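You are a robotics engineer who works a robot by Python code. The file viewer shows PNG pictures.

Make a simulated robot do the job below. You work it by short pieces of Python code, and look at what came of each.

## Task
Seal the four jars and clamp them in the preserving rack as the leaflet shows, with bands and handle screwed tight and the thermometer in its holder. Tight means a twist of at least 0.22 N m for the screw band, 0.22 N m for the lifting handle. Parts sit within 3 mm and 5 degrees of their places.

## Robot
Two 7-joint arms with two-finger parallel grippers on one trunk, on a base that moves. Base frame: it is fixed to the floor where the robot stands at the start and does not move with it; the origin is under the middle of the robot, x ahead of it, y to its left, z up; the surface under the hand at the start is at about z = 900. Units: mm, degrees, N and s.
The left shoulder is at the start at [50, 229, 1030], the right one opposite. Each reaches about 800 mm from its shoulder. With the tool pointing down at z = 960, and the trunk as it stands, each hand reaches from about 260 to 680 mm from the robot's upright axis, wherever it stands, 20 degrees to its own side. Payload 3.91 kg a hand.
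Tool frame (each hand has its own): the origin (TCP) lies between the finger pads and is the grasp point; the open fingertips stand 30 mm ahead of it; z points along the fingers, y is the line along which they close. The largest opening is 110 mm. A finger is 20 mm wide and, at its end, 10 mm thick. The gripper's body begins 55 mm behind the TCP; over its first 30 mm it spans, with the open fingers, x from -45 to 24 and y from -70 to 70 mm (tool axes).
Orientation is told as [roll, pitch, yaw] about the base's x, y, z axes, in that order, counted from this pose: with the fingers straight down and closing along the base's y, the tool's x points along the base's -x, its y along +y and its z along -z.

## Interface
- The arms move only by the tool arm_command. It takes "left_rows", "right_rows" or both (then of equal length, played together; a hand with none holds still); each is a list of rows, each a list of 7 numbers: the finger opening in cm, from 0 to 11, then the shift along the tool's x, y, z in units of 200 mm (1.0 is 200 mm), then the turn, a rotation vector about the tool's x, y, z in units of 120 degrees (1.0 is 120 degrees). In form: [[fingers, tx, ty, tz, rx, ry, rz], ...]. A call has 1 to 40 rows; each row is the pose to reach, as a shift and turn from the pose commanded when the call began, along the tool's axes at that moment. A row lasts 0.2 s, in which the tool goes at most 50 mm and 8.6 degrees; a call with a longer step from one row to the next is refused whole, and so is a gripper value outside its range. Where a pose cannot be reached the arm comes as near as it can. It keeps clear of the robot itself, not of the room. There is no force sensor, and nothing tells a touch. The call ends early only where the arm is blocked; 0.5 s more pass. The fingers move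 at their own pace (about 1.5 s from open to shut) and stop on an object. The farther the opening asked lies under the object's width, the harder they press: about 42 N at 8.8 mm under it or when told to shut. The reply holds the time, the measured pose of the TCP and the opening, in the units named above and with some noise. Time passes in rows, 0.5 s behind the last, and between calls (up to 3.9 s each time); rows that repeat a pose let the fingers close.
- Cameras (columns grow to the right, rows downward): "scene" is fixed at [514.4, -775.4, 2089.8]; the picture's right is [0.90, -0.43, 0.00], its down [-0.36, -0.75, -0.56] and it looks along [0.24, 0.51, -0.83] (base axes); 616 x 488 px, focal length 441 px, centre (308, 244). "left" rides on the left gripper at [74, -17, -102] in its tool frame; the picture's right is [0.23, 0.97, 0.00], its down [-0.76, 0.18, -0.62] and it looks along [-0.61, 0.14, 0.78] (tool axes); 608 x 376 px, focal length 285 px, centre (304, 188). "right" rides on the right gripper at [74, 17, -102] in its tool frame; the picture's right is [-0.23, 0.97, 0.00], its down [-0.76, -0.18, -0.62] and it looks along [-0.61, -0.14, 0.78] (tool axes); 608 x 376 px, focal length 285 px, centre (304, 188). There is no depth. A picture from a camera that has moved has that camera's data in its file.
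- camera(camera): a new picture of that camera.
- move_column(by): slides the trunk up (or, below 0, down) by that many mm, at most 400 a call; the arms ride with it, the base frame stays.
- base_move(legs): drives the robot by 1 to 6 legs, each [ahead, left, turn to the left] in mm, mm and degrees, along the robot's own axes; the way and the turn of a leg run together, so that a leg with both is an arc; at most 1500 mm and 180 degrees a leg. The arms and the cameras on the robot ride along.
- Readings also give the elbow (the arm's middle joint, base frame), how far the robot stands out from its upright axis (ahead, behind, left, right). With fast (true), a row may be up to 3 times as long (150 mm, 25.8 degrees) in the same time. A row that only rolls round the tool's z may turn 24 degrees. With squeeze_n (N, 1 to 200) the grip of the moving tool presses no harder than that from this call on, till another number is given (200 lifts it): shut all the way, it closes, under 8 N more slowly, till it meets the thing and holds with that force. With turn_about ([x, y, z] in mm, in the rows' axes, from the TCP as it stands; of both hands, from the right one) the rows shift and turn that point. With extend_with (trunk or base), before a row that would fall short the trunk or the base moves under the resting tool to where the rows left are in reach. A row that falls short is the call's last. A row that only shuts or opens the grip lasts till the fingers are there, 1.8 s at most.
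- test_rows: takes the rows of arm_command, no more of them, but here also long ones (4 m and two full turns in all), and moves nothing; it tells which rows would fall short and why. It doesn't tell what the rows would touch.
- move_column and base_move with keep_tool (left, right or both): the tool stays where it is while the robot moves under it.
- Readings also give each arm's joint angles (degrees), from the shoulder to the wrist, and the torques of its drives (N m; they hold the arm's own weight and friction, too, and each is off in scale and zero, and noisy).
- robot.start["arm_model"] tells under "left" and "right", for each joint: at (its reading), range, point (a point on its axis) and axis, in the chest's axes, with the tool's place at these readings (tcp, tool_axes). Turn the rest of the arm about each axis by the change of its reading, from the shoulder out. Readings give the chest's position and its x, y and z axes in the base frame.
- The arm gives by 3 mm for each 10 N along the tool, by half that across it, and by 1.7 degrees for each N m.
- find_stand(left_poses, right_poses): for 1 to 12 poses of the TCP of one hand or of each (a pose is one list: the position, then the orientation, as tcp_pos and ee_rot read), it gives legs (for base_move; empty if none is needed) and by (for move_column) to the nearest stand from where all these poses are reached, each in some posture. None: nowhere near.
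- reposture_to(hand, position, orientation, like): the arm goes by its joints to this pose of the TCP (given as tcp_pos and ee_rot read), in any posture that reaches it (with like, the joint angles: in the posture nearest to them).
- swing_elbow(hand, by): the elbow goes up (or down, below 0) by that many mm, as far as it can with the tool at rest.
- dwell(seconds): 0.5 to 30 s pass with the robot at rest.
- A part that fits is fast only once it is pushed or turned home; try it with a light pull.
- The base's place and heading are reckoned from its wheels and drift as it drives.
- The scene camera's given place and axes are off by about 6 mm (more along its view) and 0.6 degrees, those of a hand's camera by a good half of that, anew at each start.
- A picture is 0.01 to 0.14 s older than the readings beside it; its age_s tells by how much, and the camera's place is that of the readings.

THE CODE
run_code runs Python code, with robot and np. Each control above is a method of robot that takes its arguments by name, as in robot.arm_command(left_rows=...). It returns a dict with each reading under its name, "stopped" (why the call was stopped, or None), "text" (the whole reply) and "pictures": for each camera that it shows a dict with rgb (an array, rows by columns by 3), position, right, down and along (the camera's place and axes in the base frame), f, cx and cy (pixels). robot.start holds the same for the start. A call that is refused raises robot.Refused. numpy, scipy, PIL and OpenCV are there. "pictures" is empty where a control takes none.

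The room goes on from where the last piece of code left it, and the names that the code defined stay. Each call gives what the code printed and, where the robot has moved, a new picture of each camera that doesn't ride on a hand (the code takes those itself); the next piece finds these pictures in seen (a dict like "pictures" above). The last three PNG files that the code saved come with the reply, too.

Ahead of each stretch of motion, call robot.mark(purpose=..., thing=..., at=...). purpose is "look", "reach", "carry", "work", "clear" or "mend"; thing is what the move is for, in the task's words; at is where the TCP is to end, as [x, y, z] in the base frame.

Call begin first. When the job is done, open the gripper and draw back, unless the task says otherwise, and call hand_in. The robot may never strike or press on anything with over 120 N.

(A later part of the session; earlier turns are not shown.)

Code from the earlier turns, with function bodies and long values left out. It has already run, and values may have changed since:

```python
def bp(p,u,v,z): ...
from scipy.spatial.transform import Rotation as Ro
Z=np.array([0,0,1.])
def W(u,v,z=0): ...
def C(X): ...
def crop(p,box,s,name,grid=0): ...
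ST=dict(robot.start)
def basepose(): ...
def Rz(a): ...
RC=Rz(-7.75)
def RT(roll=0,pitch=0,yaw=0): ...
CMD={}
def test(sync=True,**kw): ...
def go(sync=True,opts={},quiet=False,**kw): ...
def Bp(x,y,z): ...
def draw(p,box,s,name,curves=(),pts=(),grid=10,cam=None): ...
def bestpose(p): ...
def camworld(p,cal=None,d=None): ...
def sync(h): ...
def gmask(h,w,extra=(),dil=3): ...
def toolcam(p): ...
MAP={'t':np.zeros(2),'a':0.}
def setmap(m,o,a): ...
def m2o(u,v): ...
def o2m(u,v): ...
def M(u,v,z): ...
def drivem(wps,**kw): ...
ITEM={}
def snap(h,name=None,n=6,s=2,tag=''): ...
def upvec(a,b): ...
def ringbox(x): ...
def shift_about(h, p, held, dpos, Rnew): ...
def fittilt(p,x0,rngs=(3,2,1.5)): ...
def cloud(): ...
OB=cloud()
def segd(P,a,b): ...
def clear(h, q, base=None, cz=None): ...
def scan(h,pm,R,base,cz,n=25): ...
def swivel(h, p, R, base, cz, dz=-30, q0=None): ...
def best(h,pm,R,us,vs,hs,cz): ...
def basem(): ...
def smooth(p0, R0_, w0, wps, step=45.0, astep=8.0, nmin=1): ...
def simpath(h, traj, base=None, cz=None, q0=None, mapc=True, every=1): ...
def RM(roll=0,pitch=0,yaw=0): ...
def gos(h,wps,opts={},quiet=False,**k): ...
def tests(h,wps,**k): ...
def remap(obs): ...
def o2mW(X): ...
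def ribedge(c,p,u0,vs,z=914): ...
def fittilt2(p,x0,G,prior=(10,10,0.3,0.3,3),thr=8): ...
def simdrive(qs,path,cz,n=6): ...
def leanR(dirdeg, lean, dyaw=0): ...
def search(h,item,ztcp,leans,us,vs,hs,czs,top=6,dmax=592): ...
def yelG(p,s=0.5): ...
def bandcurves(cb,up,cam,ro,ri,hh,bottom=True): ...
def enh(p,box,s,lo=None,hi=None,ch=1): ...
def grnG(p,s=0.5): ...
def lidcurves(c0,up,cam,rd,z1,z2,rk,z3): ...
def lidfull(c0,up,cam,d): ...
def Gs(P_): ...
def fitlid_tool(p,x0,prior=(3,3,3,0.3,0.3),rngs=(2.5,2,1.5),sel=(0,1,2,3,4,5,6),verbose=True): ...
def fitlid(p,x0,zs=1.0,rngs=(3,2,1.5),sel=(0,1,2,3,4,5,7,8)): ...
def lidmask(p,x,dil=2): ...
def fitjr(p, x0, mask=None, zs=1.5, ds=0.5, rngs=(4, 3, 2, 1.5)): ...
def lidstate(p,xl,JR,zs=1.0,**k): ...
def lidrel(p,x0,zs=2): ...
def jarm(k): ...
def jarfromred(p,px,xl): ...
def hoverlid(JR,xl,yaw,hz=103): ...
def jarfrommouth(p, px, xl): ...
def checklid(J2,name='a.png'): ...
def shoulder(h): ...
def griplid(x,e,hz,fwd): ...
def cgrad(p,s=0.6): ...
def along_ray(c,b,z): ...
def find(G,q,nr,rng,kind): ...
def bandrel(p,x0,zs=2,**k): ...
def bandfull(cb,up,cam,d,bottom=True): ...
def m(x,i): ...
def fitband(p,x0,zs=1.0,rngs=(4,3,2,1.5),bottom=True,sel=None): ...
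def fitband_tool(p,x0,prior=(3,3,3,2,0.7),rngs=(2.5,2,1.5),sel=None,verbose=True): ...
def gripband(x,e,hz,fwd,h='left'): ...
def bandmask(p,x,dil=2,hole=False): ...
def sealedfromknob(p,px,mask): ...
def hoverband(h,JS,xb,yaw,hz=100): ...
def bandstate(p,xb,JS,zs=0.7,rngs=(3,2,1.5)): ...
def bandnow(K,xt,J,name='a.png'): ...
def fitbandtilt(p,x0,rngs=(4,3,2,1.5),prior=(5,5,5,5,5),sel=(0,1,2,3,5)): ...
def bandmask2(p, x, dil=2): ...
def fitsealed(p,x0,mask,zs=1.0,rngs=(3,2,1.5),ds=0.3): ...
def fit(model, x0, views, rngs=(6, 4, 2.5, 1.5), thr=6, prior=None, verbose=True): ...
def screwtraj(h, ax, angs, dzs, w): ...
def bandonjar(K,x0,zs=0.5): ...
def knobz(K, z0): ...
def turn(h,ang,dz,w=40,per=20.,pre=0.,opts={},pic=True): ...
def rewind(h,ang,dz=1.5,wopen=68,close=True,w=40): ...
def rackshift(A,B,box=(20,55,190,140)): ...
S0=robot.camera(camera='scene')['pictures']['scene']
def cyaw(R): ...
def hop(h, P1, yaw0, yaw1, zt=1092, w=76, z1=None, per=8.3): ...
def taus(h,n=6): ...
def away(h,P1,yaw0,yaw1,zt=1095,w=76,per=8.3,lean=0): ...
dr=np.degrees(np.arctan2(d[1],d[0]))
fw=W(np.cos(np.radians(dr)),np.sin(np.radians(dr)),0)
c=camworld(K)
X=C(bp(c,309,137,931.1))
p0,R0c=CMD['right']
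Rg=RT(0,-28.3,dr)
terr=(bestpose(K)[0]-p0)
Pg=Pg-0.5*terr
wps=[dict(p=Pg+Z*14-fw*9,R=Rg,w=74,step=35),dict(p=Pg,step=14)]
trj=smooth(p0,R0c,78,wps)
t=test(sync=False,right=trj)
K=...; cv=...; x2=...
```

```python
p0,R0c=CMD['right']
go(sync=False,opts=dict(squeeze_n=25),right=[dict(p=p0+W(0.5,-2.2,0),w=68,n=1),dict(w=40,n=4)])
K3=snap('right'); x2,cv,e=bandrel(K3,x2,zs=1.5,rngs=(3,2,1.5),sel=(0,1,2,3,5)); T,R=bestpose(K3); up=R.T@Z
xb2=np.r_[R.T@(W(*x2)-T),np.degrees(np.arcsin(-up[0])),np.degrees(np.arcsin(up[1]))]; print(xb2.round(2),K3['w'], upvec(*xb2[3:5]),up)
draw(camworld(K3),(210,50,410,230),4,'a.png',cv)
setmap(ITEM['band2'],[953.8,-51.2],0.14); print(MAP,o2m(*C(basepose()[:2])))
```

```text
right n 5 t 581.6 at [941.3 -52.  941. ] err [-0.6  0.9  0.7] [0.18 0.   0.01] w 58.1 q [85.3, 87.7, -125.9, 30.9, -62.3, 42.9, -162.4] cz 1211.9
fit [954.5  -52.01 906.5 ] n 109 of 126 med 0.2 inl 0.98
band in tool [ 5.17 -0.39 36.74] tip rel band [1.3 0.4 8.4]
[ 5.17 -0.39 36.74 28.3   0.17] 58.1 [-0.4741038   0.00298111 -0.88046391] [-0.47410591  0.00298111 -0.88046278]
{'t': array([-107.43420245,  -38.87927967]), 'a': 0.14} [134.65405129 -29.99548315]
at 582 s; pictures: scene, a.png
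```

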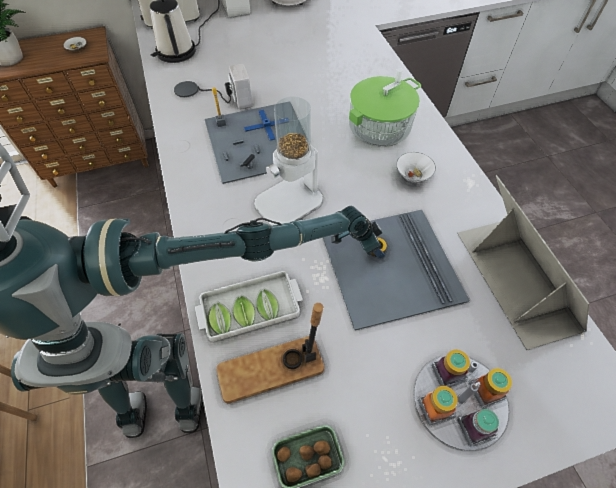

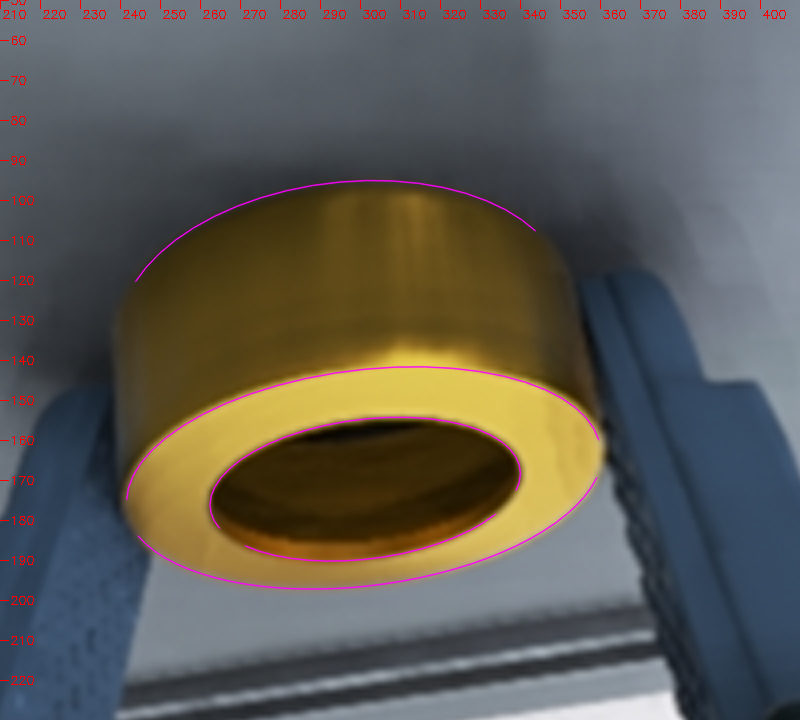

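```python
print(OB)
p0,R0c=CMD['right']; hb=basepose()[2]+7.75
Pc=Bp(450,-290,1160); Rc_=RT(0,-26,hb-25)
wps=[dict(p=p0+Z*35-fw*14,step=25),dict(p=M(900,-8,1070),R=RT(0,-28,dr+6)),dict(p=M(700,110,1135),R=RT(0,-27,30)),dict(p=Pc,R=Rc_)]
trj=smooth(p0,R0c,40,wps); qr=simpath('right',trj,every=3); print(test(sync=False,right=trj)['text'])
ql=np.array(ST['left_joint angles'])
path=[(135,-30,77),(70,280,15),(135,580,-45)]
simdrive({'right':qr,'left':ql},path,1212,n=5)
```

```text
[[1527.         -455.          903.        ]
 [1519.95238095 -455.          915.66666667]
 [1512.9047619  -455.          928.33333333]
 ...
 [1091.         -524.         1020.        ]
 [1091.         -524.         1035.        ]
 [1091.         -524.         1052.        ]]
0 [935. -53. 962.] [  95.   93. -120.   38.  -82.   48. -156.] 0.0 [143. 148. 182. 172. 189.]
3 [ 850.  -51. 1039.] [  98.  115.  -94.   78. -111.   70. -142.] 0.0 [ 98.  94. 174. 143. 191.]
6 [ 736.  -26. 1094.] [  97.  126.  -83.  108. -109.   83. -136.] 0.0 [118. 113. 168. 132. 207.]
9 [ 626.   45. 1128.] [  97.  122.  -76.  127. -103.   93. -127.] 0.0 [108. 118. 167. 146. 229.]
12 [ 536.  128. 1145.] [  97.  105.  -71.  135.  -99.  100. -113.] 0.0 [107. 117. 190. 177. 262.]
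15 [ 455.  229. 1157.] [  96.   78.  -71.  130.  -99.  105. -102.] 0.0 [215. 217. 233. 203. 305.]
17 [ 409.  306. 1160.] [  96.   62.  -73.  119. -103.  104. -102.] 0.0 [167. 177. 274. 238. 341.]
18 rows: every row is in reach
every row is in reach
[122.  32.  65.] [('right', [577.0, 311.0, 1160.0], [210.0, 203.0, 222.0, 191.0, 294.0]), ('left', [66.0, 478.0, 1166.0], [819.0, 732.0, 726.0, 693.0, 757.0])]
[109.  94.  52.] [('right', [614.0, 269.0, 1160.0], [220.0, 216.0, 191.0, 170.0, 265.0]), ('left', [150.0, 541.0, 1166.0], [793.0, 673.0, 666.0, 635.0, 701.0])]
[ 96. 156.  40.] [('right', [626.0, 218.0, 1160.0], [215.0, 224.0, 187.0, 180.0, 258.0]), ('left', [232.0, 584.0, 1166.0], [768.0, 617.0, 609.0, 580.0, 648.0])]
[ 83. 218.  27.] [('right', [614.0, 165.0, 1160.0], [253.0, 247.0, 212.0, 195.0, 276.0]), ('left', [307.0, 607.0, 1166.0], [746.0, 564.0, 555.0, 529.0, 599.0])]
[ 70. 280.  15.] [('right', [578.0, 114.0, 1160.0], [330.0, 291.0, 261.0, 233.0, 316.0]), ('left', [373.0, 612.0, 1166.0], [727.0, 512.0, 502.0, 481.0, 552.0])]
[ 83. 340.   3.] [('right', [545.0, 72.0, 1160.0], [406.0, 326.0, 302.0, 268.0, 347.0]), ('left', [448.0, 602.0, 1166.0], [680.0, 446.0, 435.0, 420.0, 489.0])]
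[ 96. 400.  -9.] [('right', [492.0, 42.0, 1160.0], [500.0, 373.0, 354.0, 318.0, 391.0]), ('left', [508.0, 580.0, 1166.0], [624.0, 388.0, 376.0, 367.0, 434.0])]
[109. 460. -21.] [('right', [422.0, 27.0, 1160.0], [606.0, 428.0, 414.0, 378.0, 444.0]), ('left', [549.0, 550.0, 1166.0], [563.0, 338.0, 326.0, 325.0, 388.0])]
[122. 520. -33.] [('right', [339.0, 32.0, 1160.0], [713.0, 490.0, 481.0, 446.0, 504.0]), ('left', [571.0, 517.0, 1166.0], [495.0, 300.0, 287.0, 283.0, 353.0])]
[135. 580. -45.] [('right', [245.0, 57.0, 1160.0], [749.0, 557.0, 552.0, 519.0, 571.0]), ('left', [574.0, 484.0, 1166.0], [430.0, 277.0, 264.0, 249.0, 332.0])]
at 582 s; pictures: scene
```

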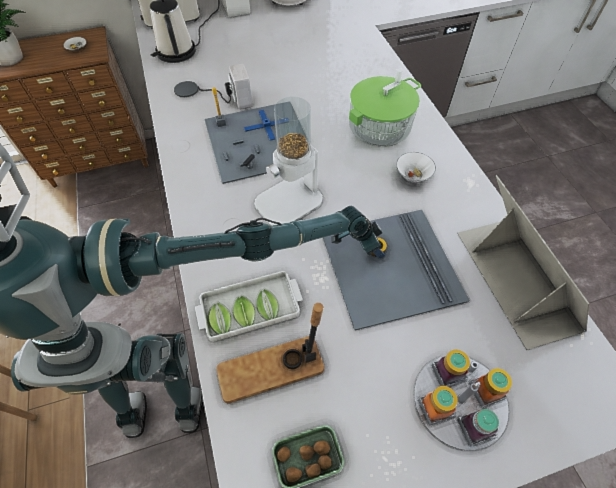

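```python
robot.mark(purpose='carry',thing='last screw band',at=[float(v) for v in Pc])
go(sync=False,right=trj)
K4=snap('right','r.png'); xb2b,cv=fitband_tool(K4,xb2,prior=(1,1,1,2,0.5),sel=(0,1,2,3,5))
for px in [(146,165),(55,186),(150,137)]: print(C(bp(S0,*px,0)).round())
```

```text
right n 18 t 585.8 at [ 409.8  308.  1160.6] err [0.4 1.6 0.6] [ 0.03  0.2  -0.01] w 58.1 q [90.4, 60.5, -66.9, 118.8, -105.0, 106.2, -103.0] cz 1215.5
fit [ 5.28 -0.49 36.91 28.09  0.25] n 112 of 126 med 0.21 inl 0.97
[ 231. 1580.    0.]
[-336. 1569.    0.]
[ 285. 1842.    0.]
at 586 s; pictures: scene, r.png
```

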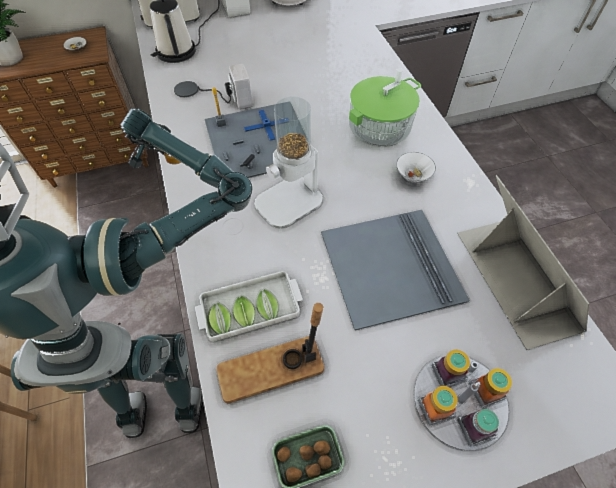

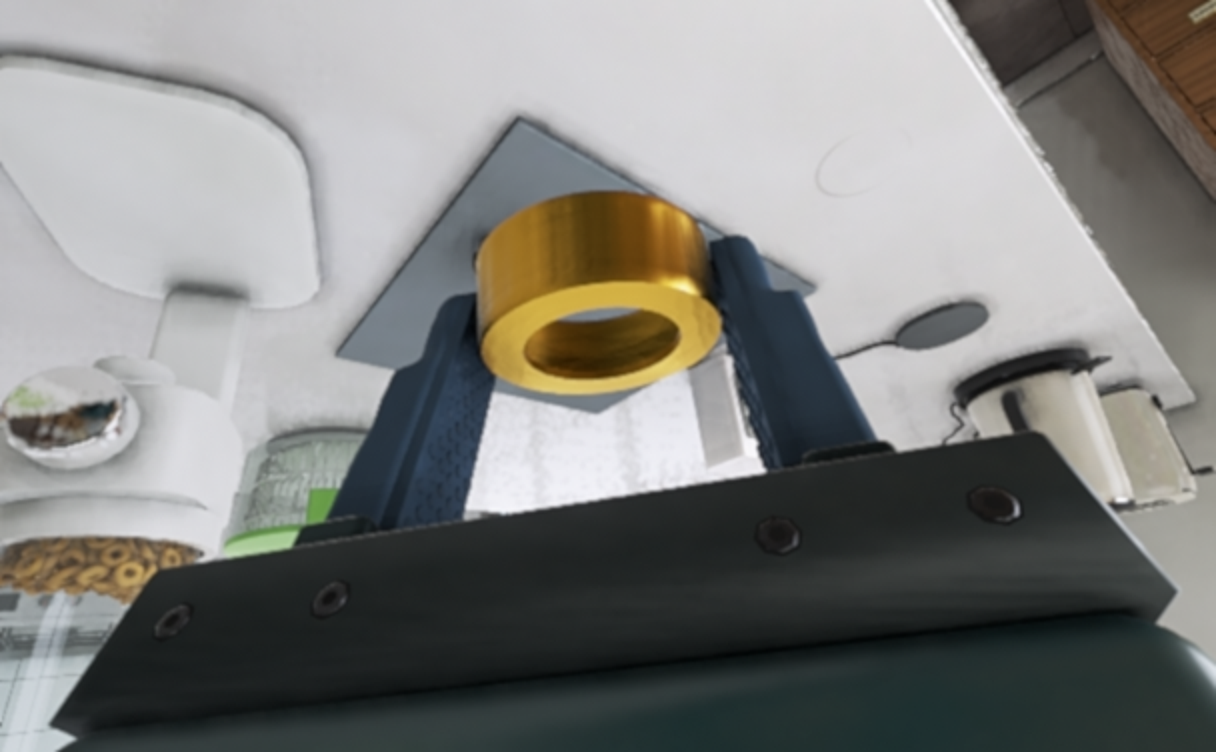

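```python
robot.mark(purpose='reach',thing='blue cross',at=[float(v) for v in M(875,661,946)])
r=drivem([(128,590,-42)])
print(r['stopped']); sync('right'); sync('left')
KL2=snap('left','l.png')
```

```text
legs [[217.7, 715.3, -119.11]]
t 592.4 base uvh [ 17.5 561.8] -41.75 chest z 1214.2 out [485.0, 295.0, 556.0, 558.0]
  left [ 462.1  489.9 1167.3] [ -0.1  -6.1 -56.8] w 77.6 q [98.9, 60.5, -71.6, 120.0, -77.0, 105.8, -133.3]
  right [ 160.7   45.2 1160.1] [  0.1 -25.9 -66.9] w 58.1 q [90.3, 60.5, -66.9, 118.8, -105.0, 106.2, -103.0]
map [126. 600.]
None
at 592 s; pictures: scene, l.png
```

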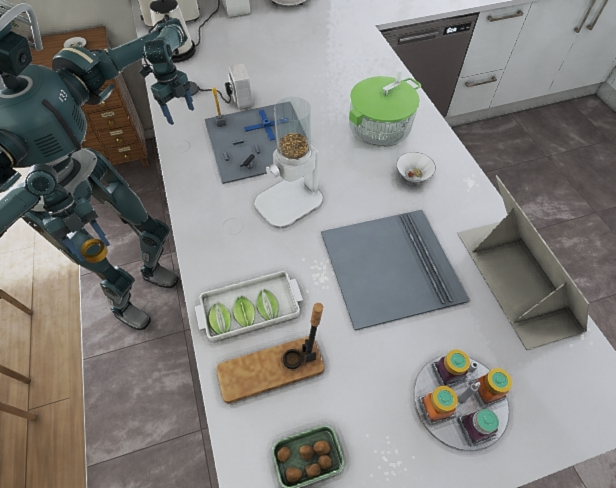

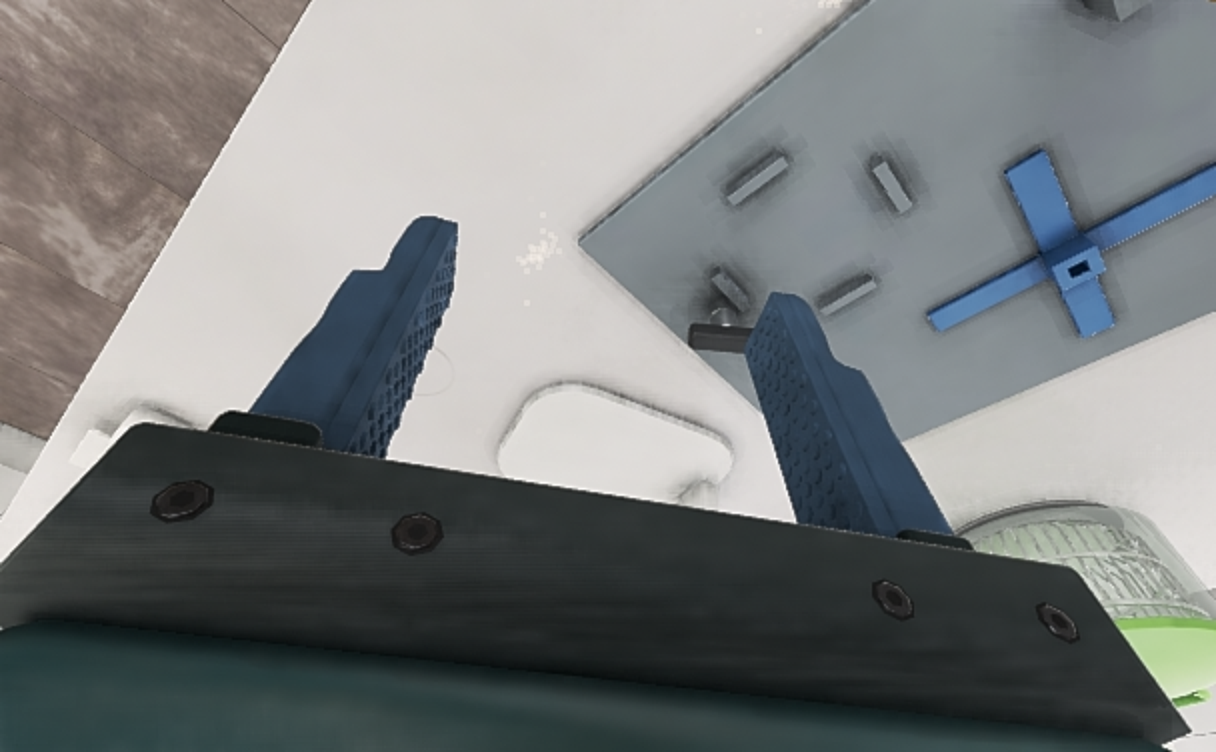

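```python
c=camworld(KL2)
crop(KL2,(450,60,608,180),7,'a.png',10)
print('m1A',C(bp(c,290,120.5,907)),m2o(*ITEM['m1A']))
print('hub',C(bp(c,539.5,134.5,930)),m2o(875,661))
for px in [(502,85.5),(522.5,75),(463.5,158.5),(470,166.5),(543,168.5),(556.5,162.5)]: print(px,C(bp(c,*px,914)).round(1))
```

```text
m1A [535.48515967 379.69719275 907.        ] [539.92611564 379.47642602]
hub [765.41698533 618.88871914 930.        ] [765.94805937 624.25677328]
(502, 85.5) [674.5 608.9 914. ]
(522.5, 75) [677.2 630.7 914. ]
(463.5, 158.5) [755.5 528.7 914. ]
(470, 166.5) [777.6 529.6 914. ]
(543, 168.5) [855.4 609.3 914. ]
(556.5, 162.5) [855.4 627.1 914. ]
at 592 s; pictures: a.png
```

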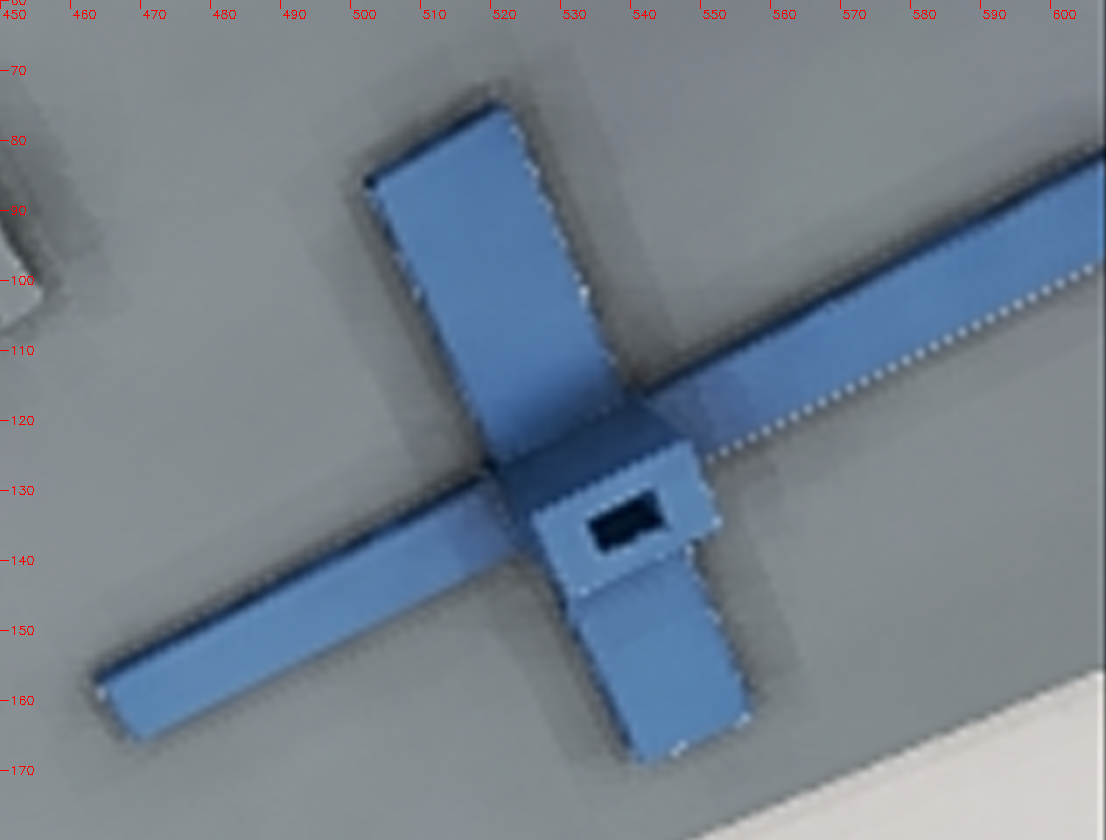

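```python
setmap(ITEM['m1A'],[535.5,379.7],0.14)
OB0=OB.copy(); OB=np.vstack([OB0]+[[706,724,z] for z in np.arange(935,1075,10)])
Rx=RT(0,0,0)
wps=[dict(p=W(640,575,1135),R=RT(0,-3,-22),w=46),dict(p=W(755,616,1040),R=RT(0,0,-2)),dict(p=W(765.5,619,985),R=Rx,step=35)]
trj=smooth(*CMD['left'],78,wps+[dict(p=W(765.5,619,946))]); simpath('left',trj,every=2); t=test(sync=False,left=trj)
```

```text
0 [ 502.  511. 1165.] [  98.   65.  -72.  115.  -79.  107. -135.] 0.0 [167. 173. 231. 202. 263.]
2 [ 578.  548. 1152.] [  97.   69.  -74.  104.  -85.  107. -138.] 0.0 [177. 169. 184. 160. 216.]
4 [ 649.  579. 1132.] [  95.   69.  -77.   89.  -90.  106. -139.] 0.0 [173. 154. 158. 142. 178.]
6 [ 724.  606. 1083.] [  91.   65.  -79.   69.  -94.   99. -144.] 0.0 [149. 125. 144. 142. 138.]
8 [ 761.  618. 1021.] [  85.   60.  -81.   55.  -95.   92. -145.] 0.0 [120.  89. 139. 144. 117.]
10 [766. 619. 946.] [  77.   58.  -82.   50.  -93.   83. -146.] 0.0 [ 96.  43. 131. 143. 101.]
11 rows: every row is in reach
at 592 s; pictures: scene
```

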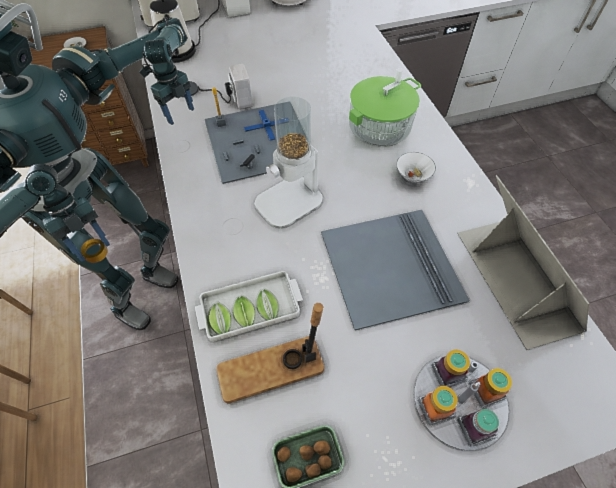

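```python
robot.mark(purpose='reach',thing='blue cross',at=[float(v) for v in W(765.5,619,946)])
r=gos('left',wps)
KX=snap('left','l.png'); print(clear('left',np.array(KX['q'])),C(np.array(ST['left_elbow'])))
```

```text
left n 10 t 594.9 at [766.4 620.2 982.9] err [ 0.9  1.2 -2.1] [-0.   -0.1  -0.15] w 46.1 q [80.9, 59.0, -81.7, 52.2, -94.0, 87.4, -145.5] cz 1213.3
[108.  66. 133. 143. 105.] [ 507.04587571  773.33936918 1185.4       ]
at 595 s; pictures: scene, l.png
```

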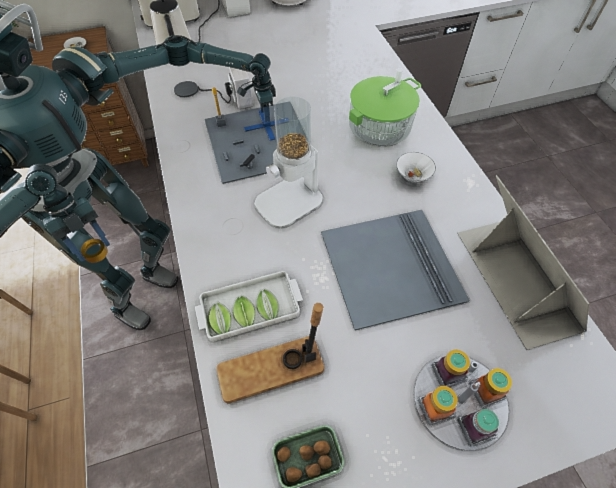

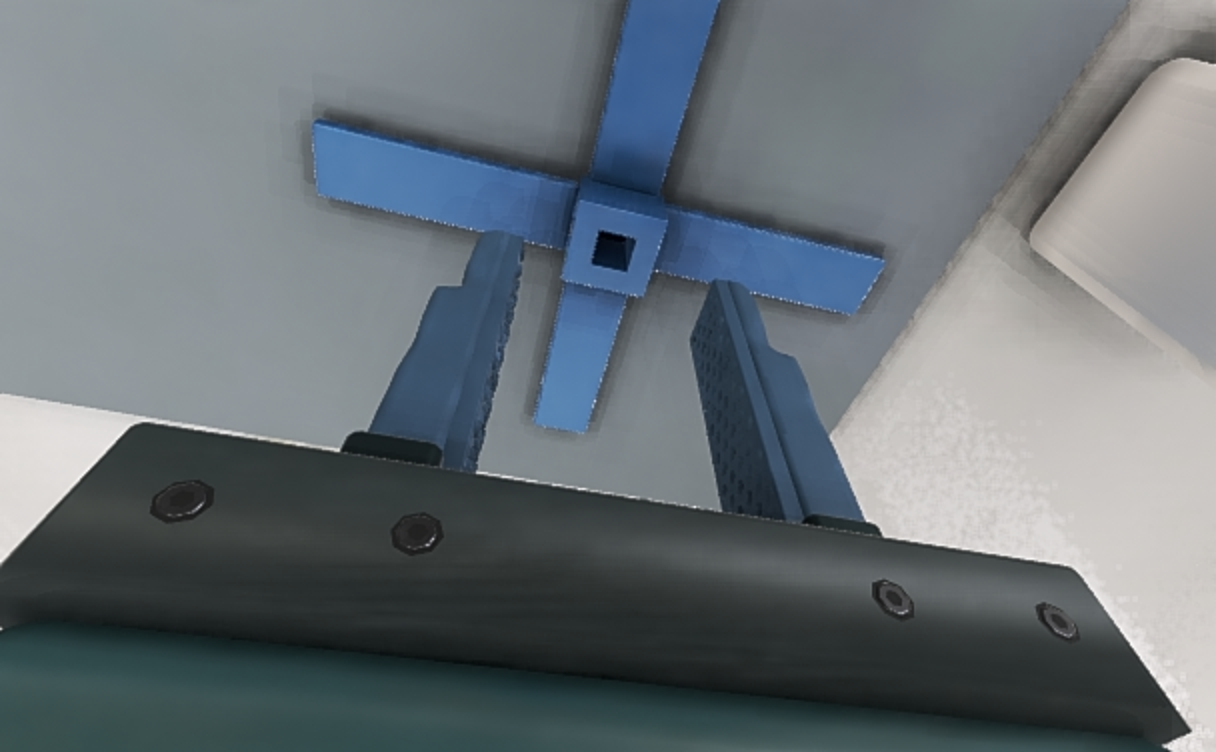

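```python
def crosscurves(c0,Rm,d,cam):
    L,w,t,a,H,s=d
    P=lambda x,y,z:c0+Rm@np.array([x,y,z]); out=[]
    cp=Rm.T@(cam['position']-c0)
    S=lambda A,B,n:(np.linspace(A,B,n),'edge')
    for k in range(4):
        Q=Rz(90*k); p=lambda x,y,z:P(*(Q@np.array([x,y,z]))); cq=Q.T@cp
        st=34 if cq[0]<-20 else 22
        out+=[S(p(st,w,t),p(L-3,w,t),14),S(p(st,-w,t),p(L-3,-w,t),14),S(p(L,-w+2,t),p(L,w-2,t),6),S(p(a,-a+2,H),p(a,a-2,H),8),S(p(s,-s+1.5,H),p(s,s-1.5,H),5)]
    return out
cX=camworld(KX); c2=camworld(KL2)
def m(x,i):
    off=W(x[9],x[10],0) if i else 0
    return crosscurves(W(x[0],x[1],907)+off,RC@Rz(x[2]),x[3:9],[cX,c2][i])
x0=[765.8,619,0,90,10.5,5,12.5,22,5,0,0]
xc=fit(m,x0,[(cX,cgrad(KX),gmask('left',KX['w'],[],1)),(c2,cgrad(KL2),gmask('left',KL2['w'],[],1))],rngs=(4,3,2,1.5),thr=8,prior=[5,5,3,5,2,3,3,4,2,1,1])
draw(cX,(150,0,460,230),4,'a.png',[P for P,k in m(xc,0)])
draw(c2,(450,60,608,180),6,'b.png',[P for P,k in m(xc,1)])
```

```text
fit [768.77 620.85  -0.59  89.36  10.8    5.48  13.01  20.68   5.45  -0.61  -1.41] n 340 of 376 med 0.23 inl 0.96
at 595 s; pictures: a.png, b.png
```

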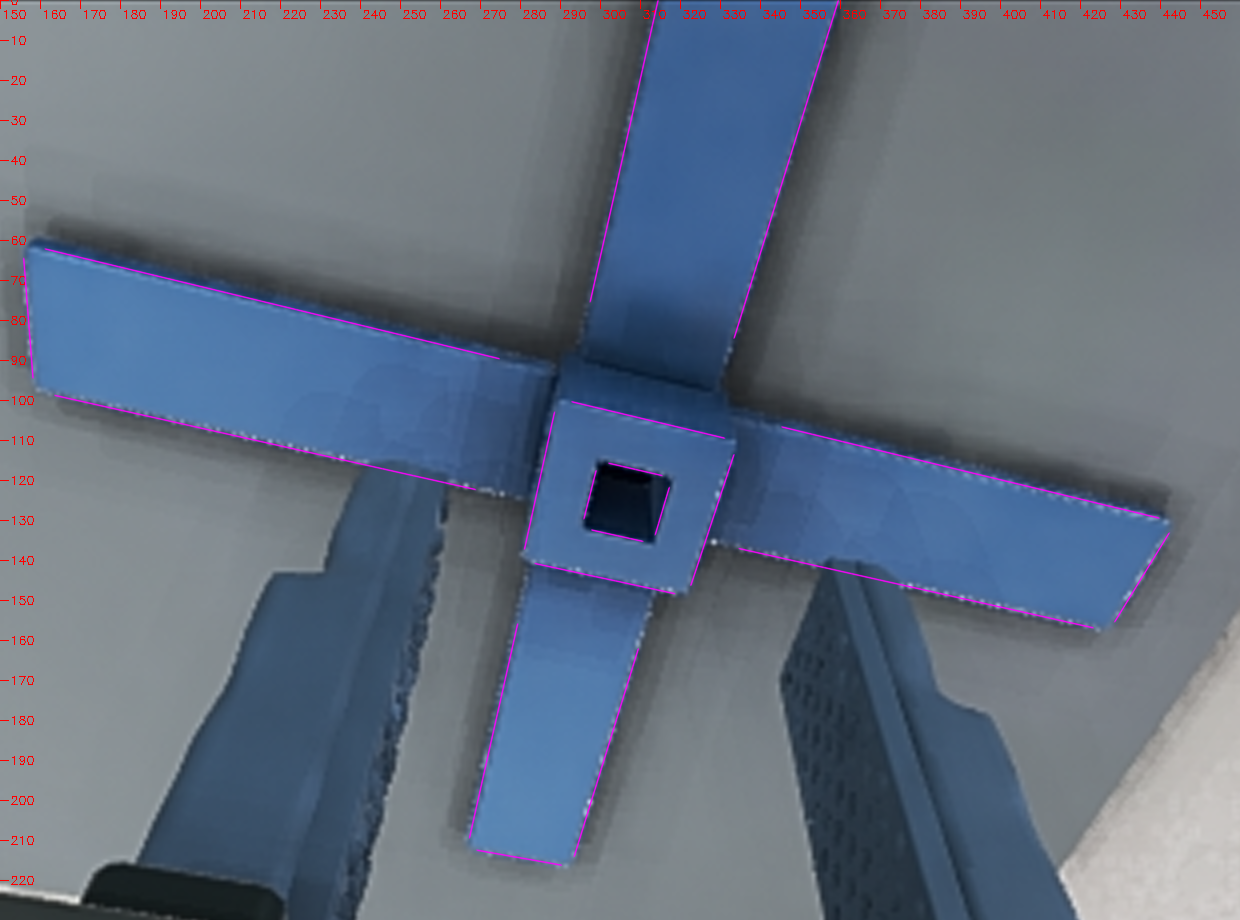

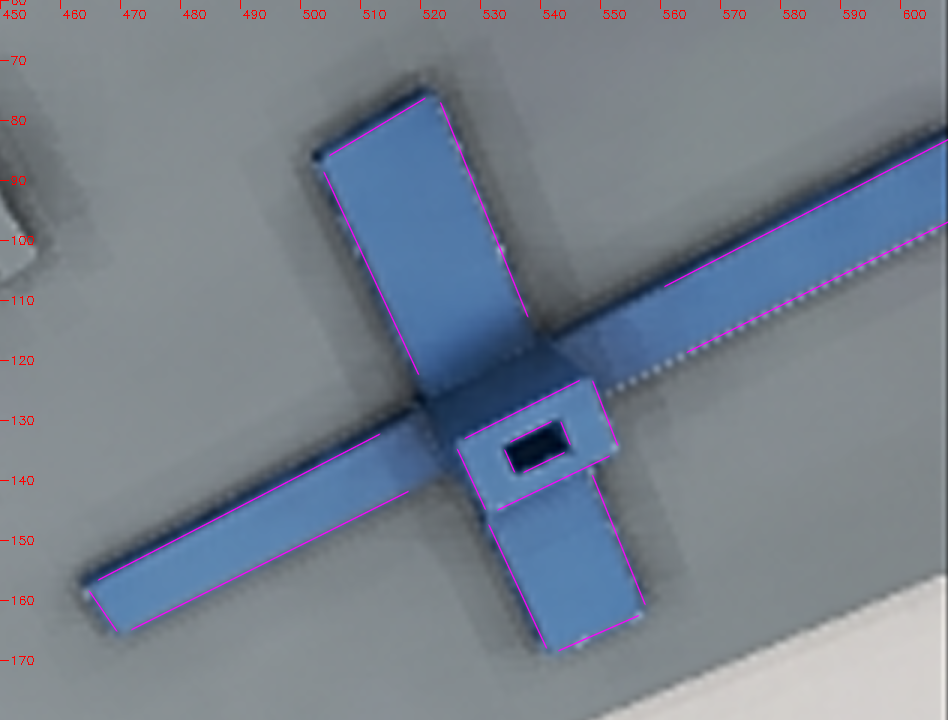

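```python
CD=xc[3:9].copy()
p0,_=CMD['left']; terr=bestpose(KX)[0]-p0; print(C(terr))
P=W(768.8,620.85,945.5)-terr*np.array([0.8,0.8,0.6]); Rx=RT(0,0,-0.5)
go(sync=False,opts=dict(squeeze_n=40),left=[dict(p=P,R=Rx,w=38,step=20)])
KX2=snap('left','l.png'); print(clear('left',np.array(KX2['q'])))
def fitcross(p,x0,prior=(5,5,3,3),rngs=(4,3,2,1.5),name='a.png'):
    c=camworld(p); m=lambda x,i:crosscurves(W(*x[:3]),RC@Rz(x[3]),CD,c)
    x=fit(m,x0,[(c,cgrad(p),gmask(p['h'],p['w'],[],1))],rngs=rngs,thr=8,prior=list(prior))
    T,R=bestpose(p); print('cross in tool',(R.T@(W(*x[:3])-T)).round(2),'yaw rel',round(x[3]-cyaw(R),2))
    if name: draw(c,(110,0,500,260),3,name,[P for P,k in m(x,0)])
    return x
xx=fitcross(KX2,[768.8,620.85,907,-0.6])
```

```text
[ 1.41308333  1.07933119 -2.01840983]
left n 2 t 595.8 at [767.5 620.4 946.1] err [-0.2  0.4 -0.6] [-0.   -0.1  -0.15] w 38.3 q [76.7, 57.5, -81.9, 49.5, -93.4, 82.9, -147.3] cz 1213.4
[ 95.  43. 132. 145. 101.]
fit [768.1  619.79 907.86  -0.65] n 140 of 188 med 0.27 inl 0.91
cross in tool [ 0.1   0.   37.74] yaw rel 0.0
at 596 s; pictures: scene, l.png, a.png
```

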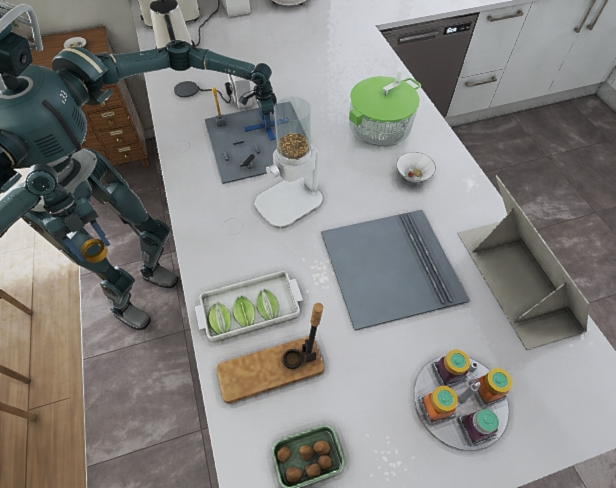

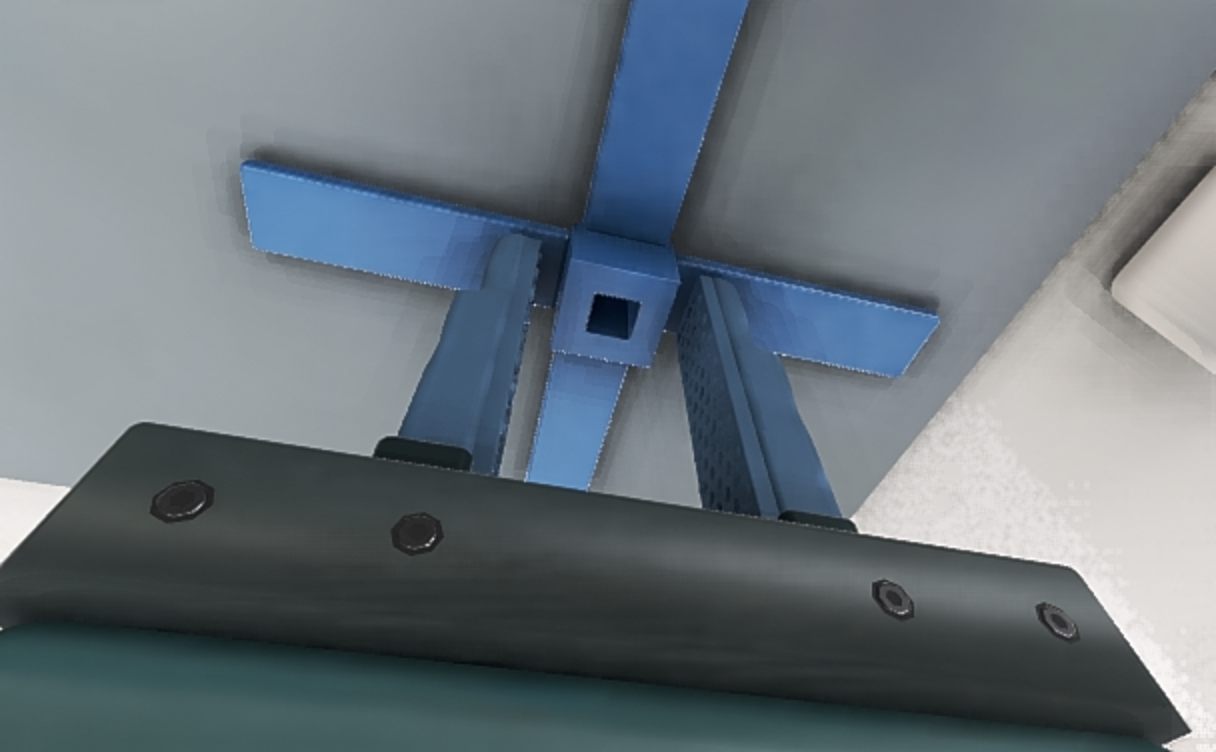

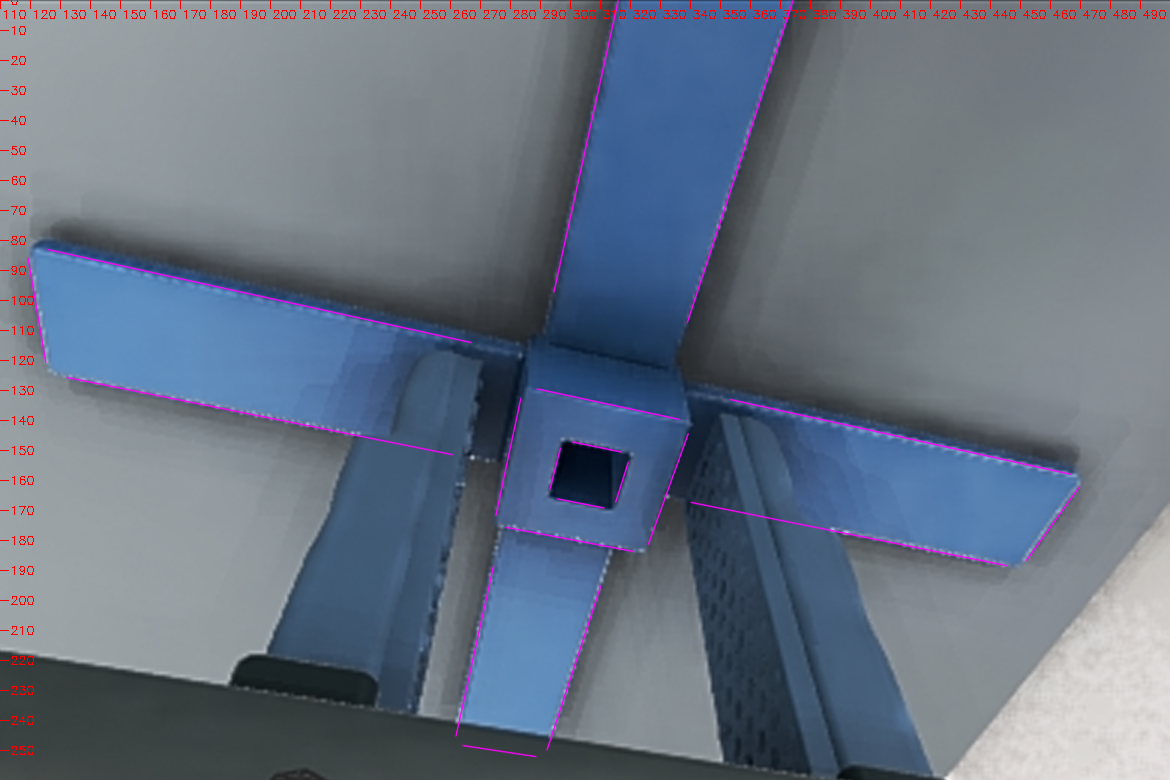

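```python
go(sync=False,left=[dict(w=10,n=2)])
KX3=snap('left'); xx=fitcross(KX3,xx,name=None); print(KX3['w'])
p0,R0c=CMD['left']; hb=basepose()[2]+7.75
Pc=Bp(360,320,1150); Rc_=RT(0,-6,hb-22); print(C(Pc))
wps=[dict(p=p0+Z*30,step=22),dict(p=W(745,600,1080),R=RT(0,-2,-8)),dict(p=W(660,560,1145),R=RT(0,-4,-28)),dict(p=Pc,R=Rc_)]
trj=smooth(p0,R0c,10,wps); ql=simpath('left',trj,every=2); t=test(sync=False,left=trj)
th=M(706,724,1066)
print([ (round(np.linalg.norm((p-th)[:2])),round(p[2]-38-1066)) for p,R,w in trj])
qr=np.array(ST['right_joint angles'])
def arcpath(a,b,n=6):
    a=np.array(a,float);b=np.array(b,float); t=np.radians(b[2]-a[2]); out=[]
    for s in np.linspace(0,1,n+1)[1:]:
        d=complex(*(b[:2]-a[:2])); z=d*(np.exp(1j*t*s)-1)/(np.exp(1j*t)-1) if abs(t)>1e-6 else d*s
        out.append((a[0]+z.real,a[1]+z.imag,a[2]+np.degrees(t)*s))
    return out
route=[(126,600,-42),(50,-700,-5),(450,-1130,45),(1130,-1055,90)]
pts=[route[0]]+sum([arcpath(a,b,n) for a,b,n in zip(route[:-1],route[1:],(9,4,5))],[])
simdrive({'right':qr,'left':ql},pts,1212,n=1)
```

```text
left n 2 t 596.7 at [767.5 620.6 946. ] err [-0.1  0.6 -0.7] [-0.   -0.1  -0.15] w 25.6 q [76.7, 57.6, -81.9, 49.5, -93.4, 82.9, -147.3] cz 1213.3
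fit [768.17 620.2  907.92  -0.57] n 117 of 188 med 0.23 inl 0.94
cross in tool [ 0.14 -0.   37.66] yaw rel 0.06
25.6
[ 499.16453254  560.81254879 1150.        ]
0 [768. 620. 964.] [  79.   58.  -82.   51.  -94.   85. -147.] 0.0 [100.  54. 133. 145. 102.]
2 [ 759.  612. 1034.] [  86.   60.  -81.   57.  -95.   93. -147.] 0.0 [124.  95. 142. 147. 120.]
4 [ 728.  589. 1105.] [  93.   62.  -79.   68.  -95.  101. -147.] 0.0 [146. 133. 166. 162. 160.]
6 [ 660.  560. 1145.] [  97.   65.  -77.   85.  -91.  106. -147.] 0.0 [163. 156. 180. 168. 190.]
8 [ 597.  553. 1148.] [  96.   70.  -75.  101.  -86.  106. -149.] 0.0 [177. 166. 177. 159. 197.]
10 [ 532.  554. 1150.] [  97.   74.  -73.  115.  -81.  105. -152.] 0.0 [192. 180. 185. 162. 213.]
11 [ 499.  561. 1150.] [  97.   76.  -72.  122.  -78.  105. -154.] 0.0 [202. 189. 192. 166. 223.]
12 rows: every row is in reach
[(188, -140), (187, -112), (183, -70), (177, -30), (167, 1), (155, 28), (144, 41), (136, 43), (134, 44), (138, 45), (146, 46), (157, 46)]
[ 76. 461. -38.] [('right', [252.0, -44.0, 1160.0], [777.0, 589.0, 557.0, 527.0, 602.0]), ('left', [556.0, 493.0, 1149.0], [198.0, 207.0, 277.0, 249.0, 300.0])]
[ 36. 320. -34.] [('right', [248.0, -172.0, 1160.0], [760.0, 552.0, 516.0, 483.0, 566.0]), ('left', [513.0, 385.0, 1149.0], [246.0, 256.0, 274.0, 252.0, 341.0])]
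[  7. 176. -30.] [('right', [253.0, -299.0, 1160.0], [751.0, 526.0, 493.0, 457.0, 537.0]), ('left', [478.0, 275.0, 1149.0], [326.0, 299.0, 292.0, 262.0, 356.0])]
[-12.  30. -26.] [('right', [267.0, -426.0, 1160.0], [750.0, 519.0, 491.0, 453.0, 528.0]), ('left', [450.0, 163.0, 1149.0], [424.0, 335.0, 329.0, 297.0, 390.0])]
[ -21. -117.  -21.] [('right', [290.0, -552.0, 1160.0], [757.0, 533.0, 510.0, 473.0, 540.0]), ('left', [431.0, 49.0, 1149.0], [449.0, 390.0, 386.0, 353.0, 444.0])]
[ -19. -265.  -17.] [('right', [323.0, -676.0, 1160.0], [769.0, 566.0, 548.0, 512.0, 572.0]), ('left', [420.0, -67.0, 1149.0], [482.0, 396.0, 372.0, 367.0, 441.0])]
[  -6. -411.  -13.] [('right', [364.0, -797.0, 1160.0], [792.0, 615.0, 602.0, 568.0, 621.0]), ('left', [417.0, -182.0, 1149.0], [530.0, 353.0, 327.0, 313.0, 397.0])]
[  17. -557.   -9.] [('right', [414.0, -915.0, 1160.0], [829.0, 677.0, 668.0, 636.0, 682.0]), ('left', [422.0, -298.0, 1149.0], [510.0, 332.0, 306.0, 283.0, 377.0])]
[  50. -700.   -5.] [('right', [472.0, -1029.0, 1160.0], [880.0, 748.0, 743.0, 712.0, 751.0]), ('left', [436.0, -413.0, 1149.0], [476.0, 338.0, 314.0, 284.0, 383.0])]
[ 112. -838.    8.] [('right', [595.0, -1068.0, 1160.0], [900.0, 754.0, 730.0, 691.0, 759.0]), ('left', [427.0, -474.0, 1149.0], [520.0, 372.0, 348.0, 320.0, 418.0])]
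[ 202. -959.   20.] [('right', [723.0, -1079.0, 1160.0], [913.0, 707.0, 665.0, 626.0, 707.0]), ('left', [431.0, -536.0, 1149.0], [562.0, 401.0, 379.0, 353.0, 449.0])]
[  317. -1058.    32.] [('right', [852.0, -1063.0, 1160.0], [841.0, 640.0, 594.0, 556.0, 639.0]), ('left', [448.0, -595.0, 1149.0], [600.0, 426.0, 404.0, 382.0, 474.0])]
[  450. -1130.    45.] [('right', [973.0, -1018.0, 1160.0], [761.0, 569.0, 520.0, 482.0, 566.0]), ('left', [478.0, -650.0, 1149.0], [633.0, 447.0, 425.0, 405.0, 495.0])]
[  587. -1158.    54.] [('right', [1086.0, -967.0, 1160.0], [697.0, 508.0, 457.0, 418.0, 502.0]), ('left', [540.0, -680.0, 1149.0], [625.0, 437.0, 415.0, 395.0, 485.0])]
[  727. -1165.    63.] [('right', [1190.0, -897.0, 1160.0], [637.0, 454.0, 402.0, 363.0, 444.0]), ('left', [606.0, -700.0, 1149.0], [616.0, 426.0, 404.0, 385.0, 474.0])]
[  867. -1150.    72.] [('right', [1282.0, -813.0, 1160.0], [575.0, 412.0, 361.0, 322.0, 393.0]), ('left', [674.0, -709.0, 1149.0], [606.0, 416.0, 393.0, 374.0, 463.0])]
[ 1002. -1113.    81.] [('right', [1360.0, -715.0, 1160.0], [474.0, 317.0, 261.0, 235.0, 325.0]), ('left', [743.0, -707.0, 1149.0], [546.0, 405.0, 381.0, 362.0, 452.0])]
[ 1130. -1055.    90.] [('right', [1421.0, -606.0, 1160.0], [383.0, 223.0, 161.0, 131.0, 222.0]), ('left', [810.0, -695.0, 1149.0], [476.0, 393.0, 341.0, 312.0, 401.0])]
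at 597 s; pictures: scene
```

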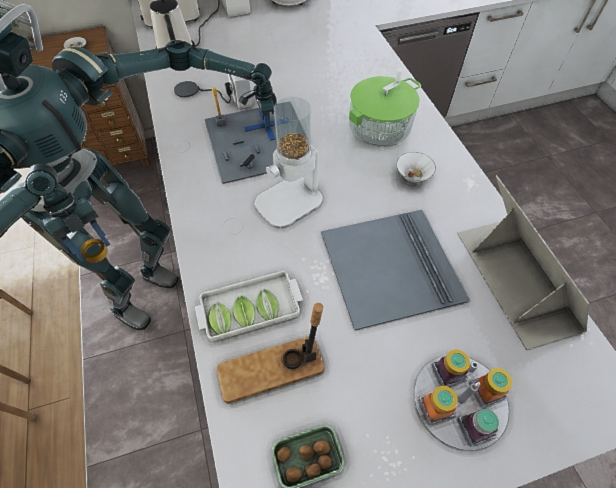

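```python
robot.mark(purpose='carry',thing='blue cross',at=[float(v) for v in Pc])
go(sync=False,left=trj)
KX4=snap('left','l.png')
def fitcross_tool(p,x0,prior=(2,2,2,2,2,2),rngs=(3,2,1.5),name=None):
    c=toolcam(p); Rt=np.diag([-1.,1,-1])
    m=lambda x,i:crosscurves(np.array(x[:3]),Ro.from_rotvec(np.radians(x[3:6])).as_matrix()@Rt,CD,c)
    x=fit(m,x0,[(c,cgrad(p),gmask(p['h'],p['w'],[],1))],rngs=rngs,thr=8,prior=list(prior))
    if name: draw(c,(110,0,500,260),3,name,[P for P,k in m(x,0)])
    return x
xct0=fitcross_tool(KX3,[0.1,0,37.7,0,0,0]); xct=fitcross_tool(KX4,xct0)
```

```text
left n 12 t 599.5 at [ 499.6  560.3 1147.7] err [ 0.4 -0.5 -2.3] [ 0.09 -0.18 -0.18] w 25.6 q [95.9, 76.0, -71.0, 122.1, -78.0, 104.6, -154.2] cz 1213.6
fit [ 0.15  0.   37.68  0.06  0.12 -0.05] n 117 of 188 med 0.22 inl 0.94
fit [-0.18 -0.03 38.7   0.07  1.5  -0.12] n 108 of 188 med 0.22 inl 0.84
at 599 s; pictures: scene, l.png
```

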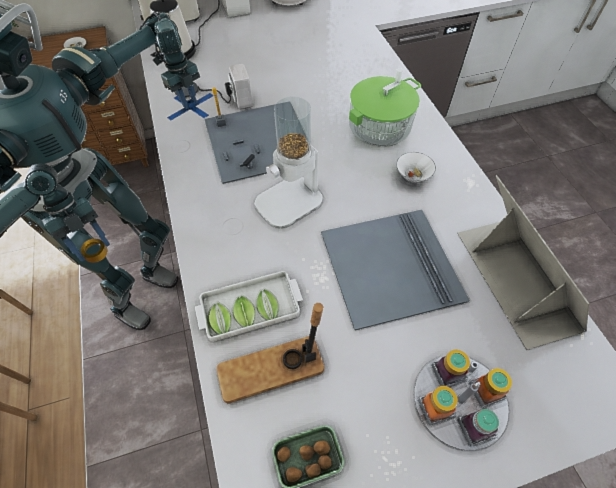

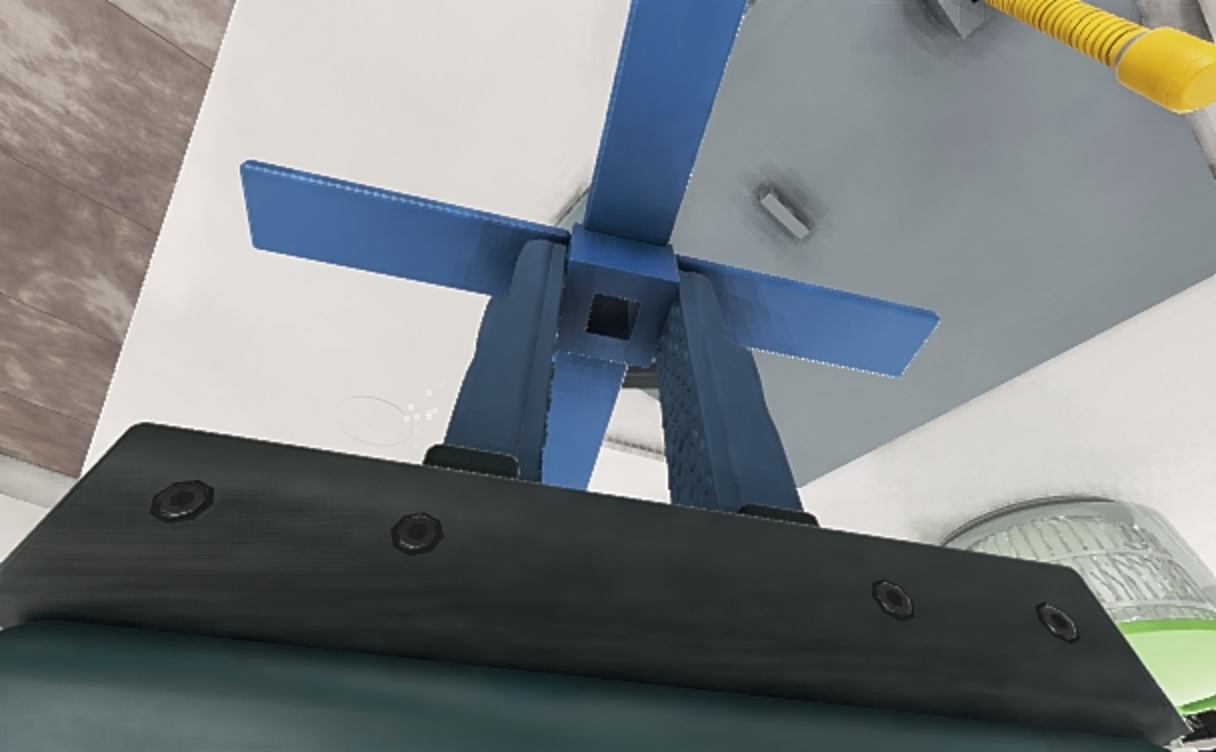

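```python
robot.mark(purpose='carry',thing='last screw band and blue cross',at=[float(v) for v in M(*jarm('-v'),1040)])
r=drivem([(50,-700,-5),(450,-1130,45),(1120,-1062,90)])
print(r['stopped']); sync('right'); sync('left')
KL5=snap('left','l.png'); KR5=snap('right','r.png')
```

```text
legs [[450.9, -1246.4, 36.89], [236.2, -558.4, 50.0], [327.6, -608.5, 45.0]]
t 621.2 base uvh [ 1002.9 -1131.3] 89.15 chest z 1213.4 out [485.0, 295.0, 591.0, 557.0]
  left [ 683.  -767.6 1147.1] [ 0.1 -6.  67. ] w 25.6 q [95.9, 76.1, -71.1, 121.9, -78.1, 104.6, -154.3]
  right [1296.7 -685.6 1160.7] [  0.1 -25.9  64.3] w 58.1 q [90.5, 60.4, -66.9, 118.7, -104.9, 106.3, -103.0]
map [ 1112. -1095.]
None
at 621 s; pictures: scene, l.png, r.png
```

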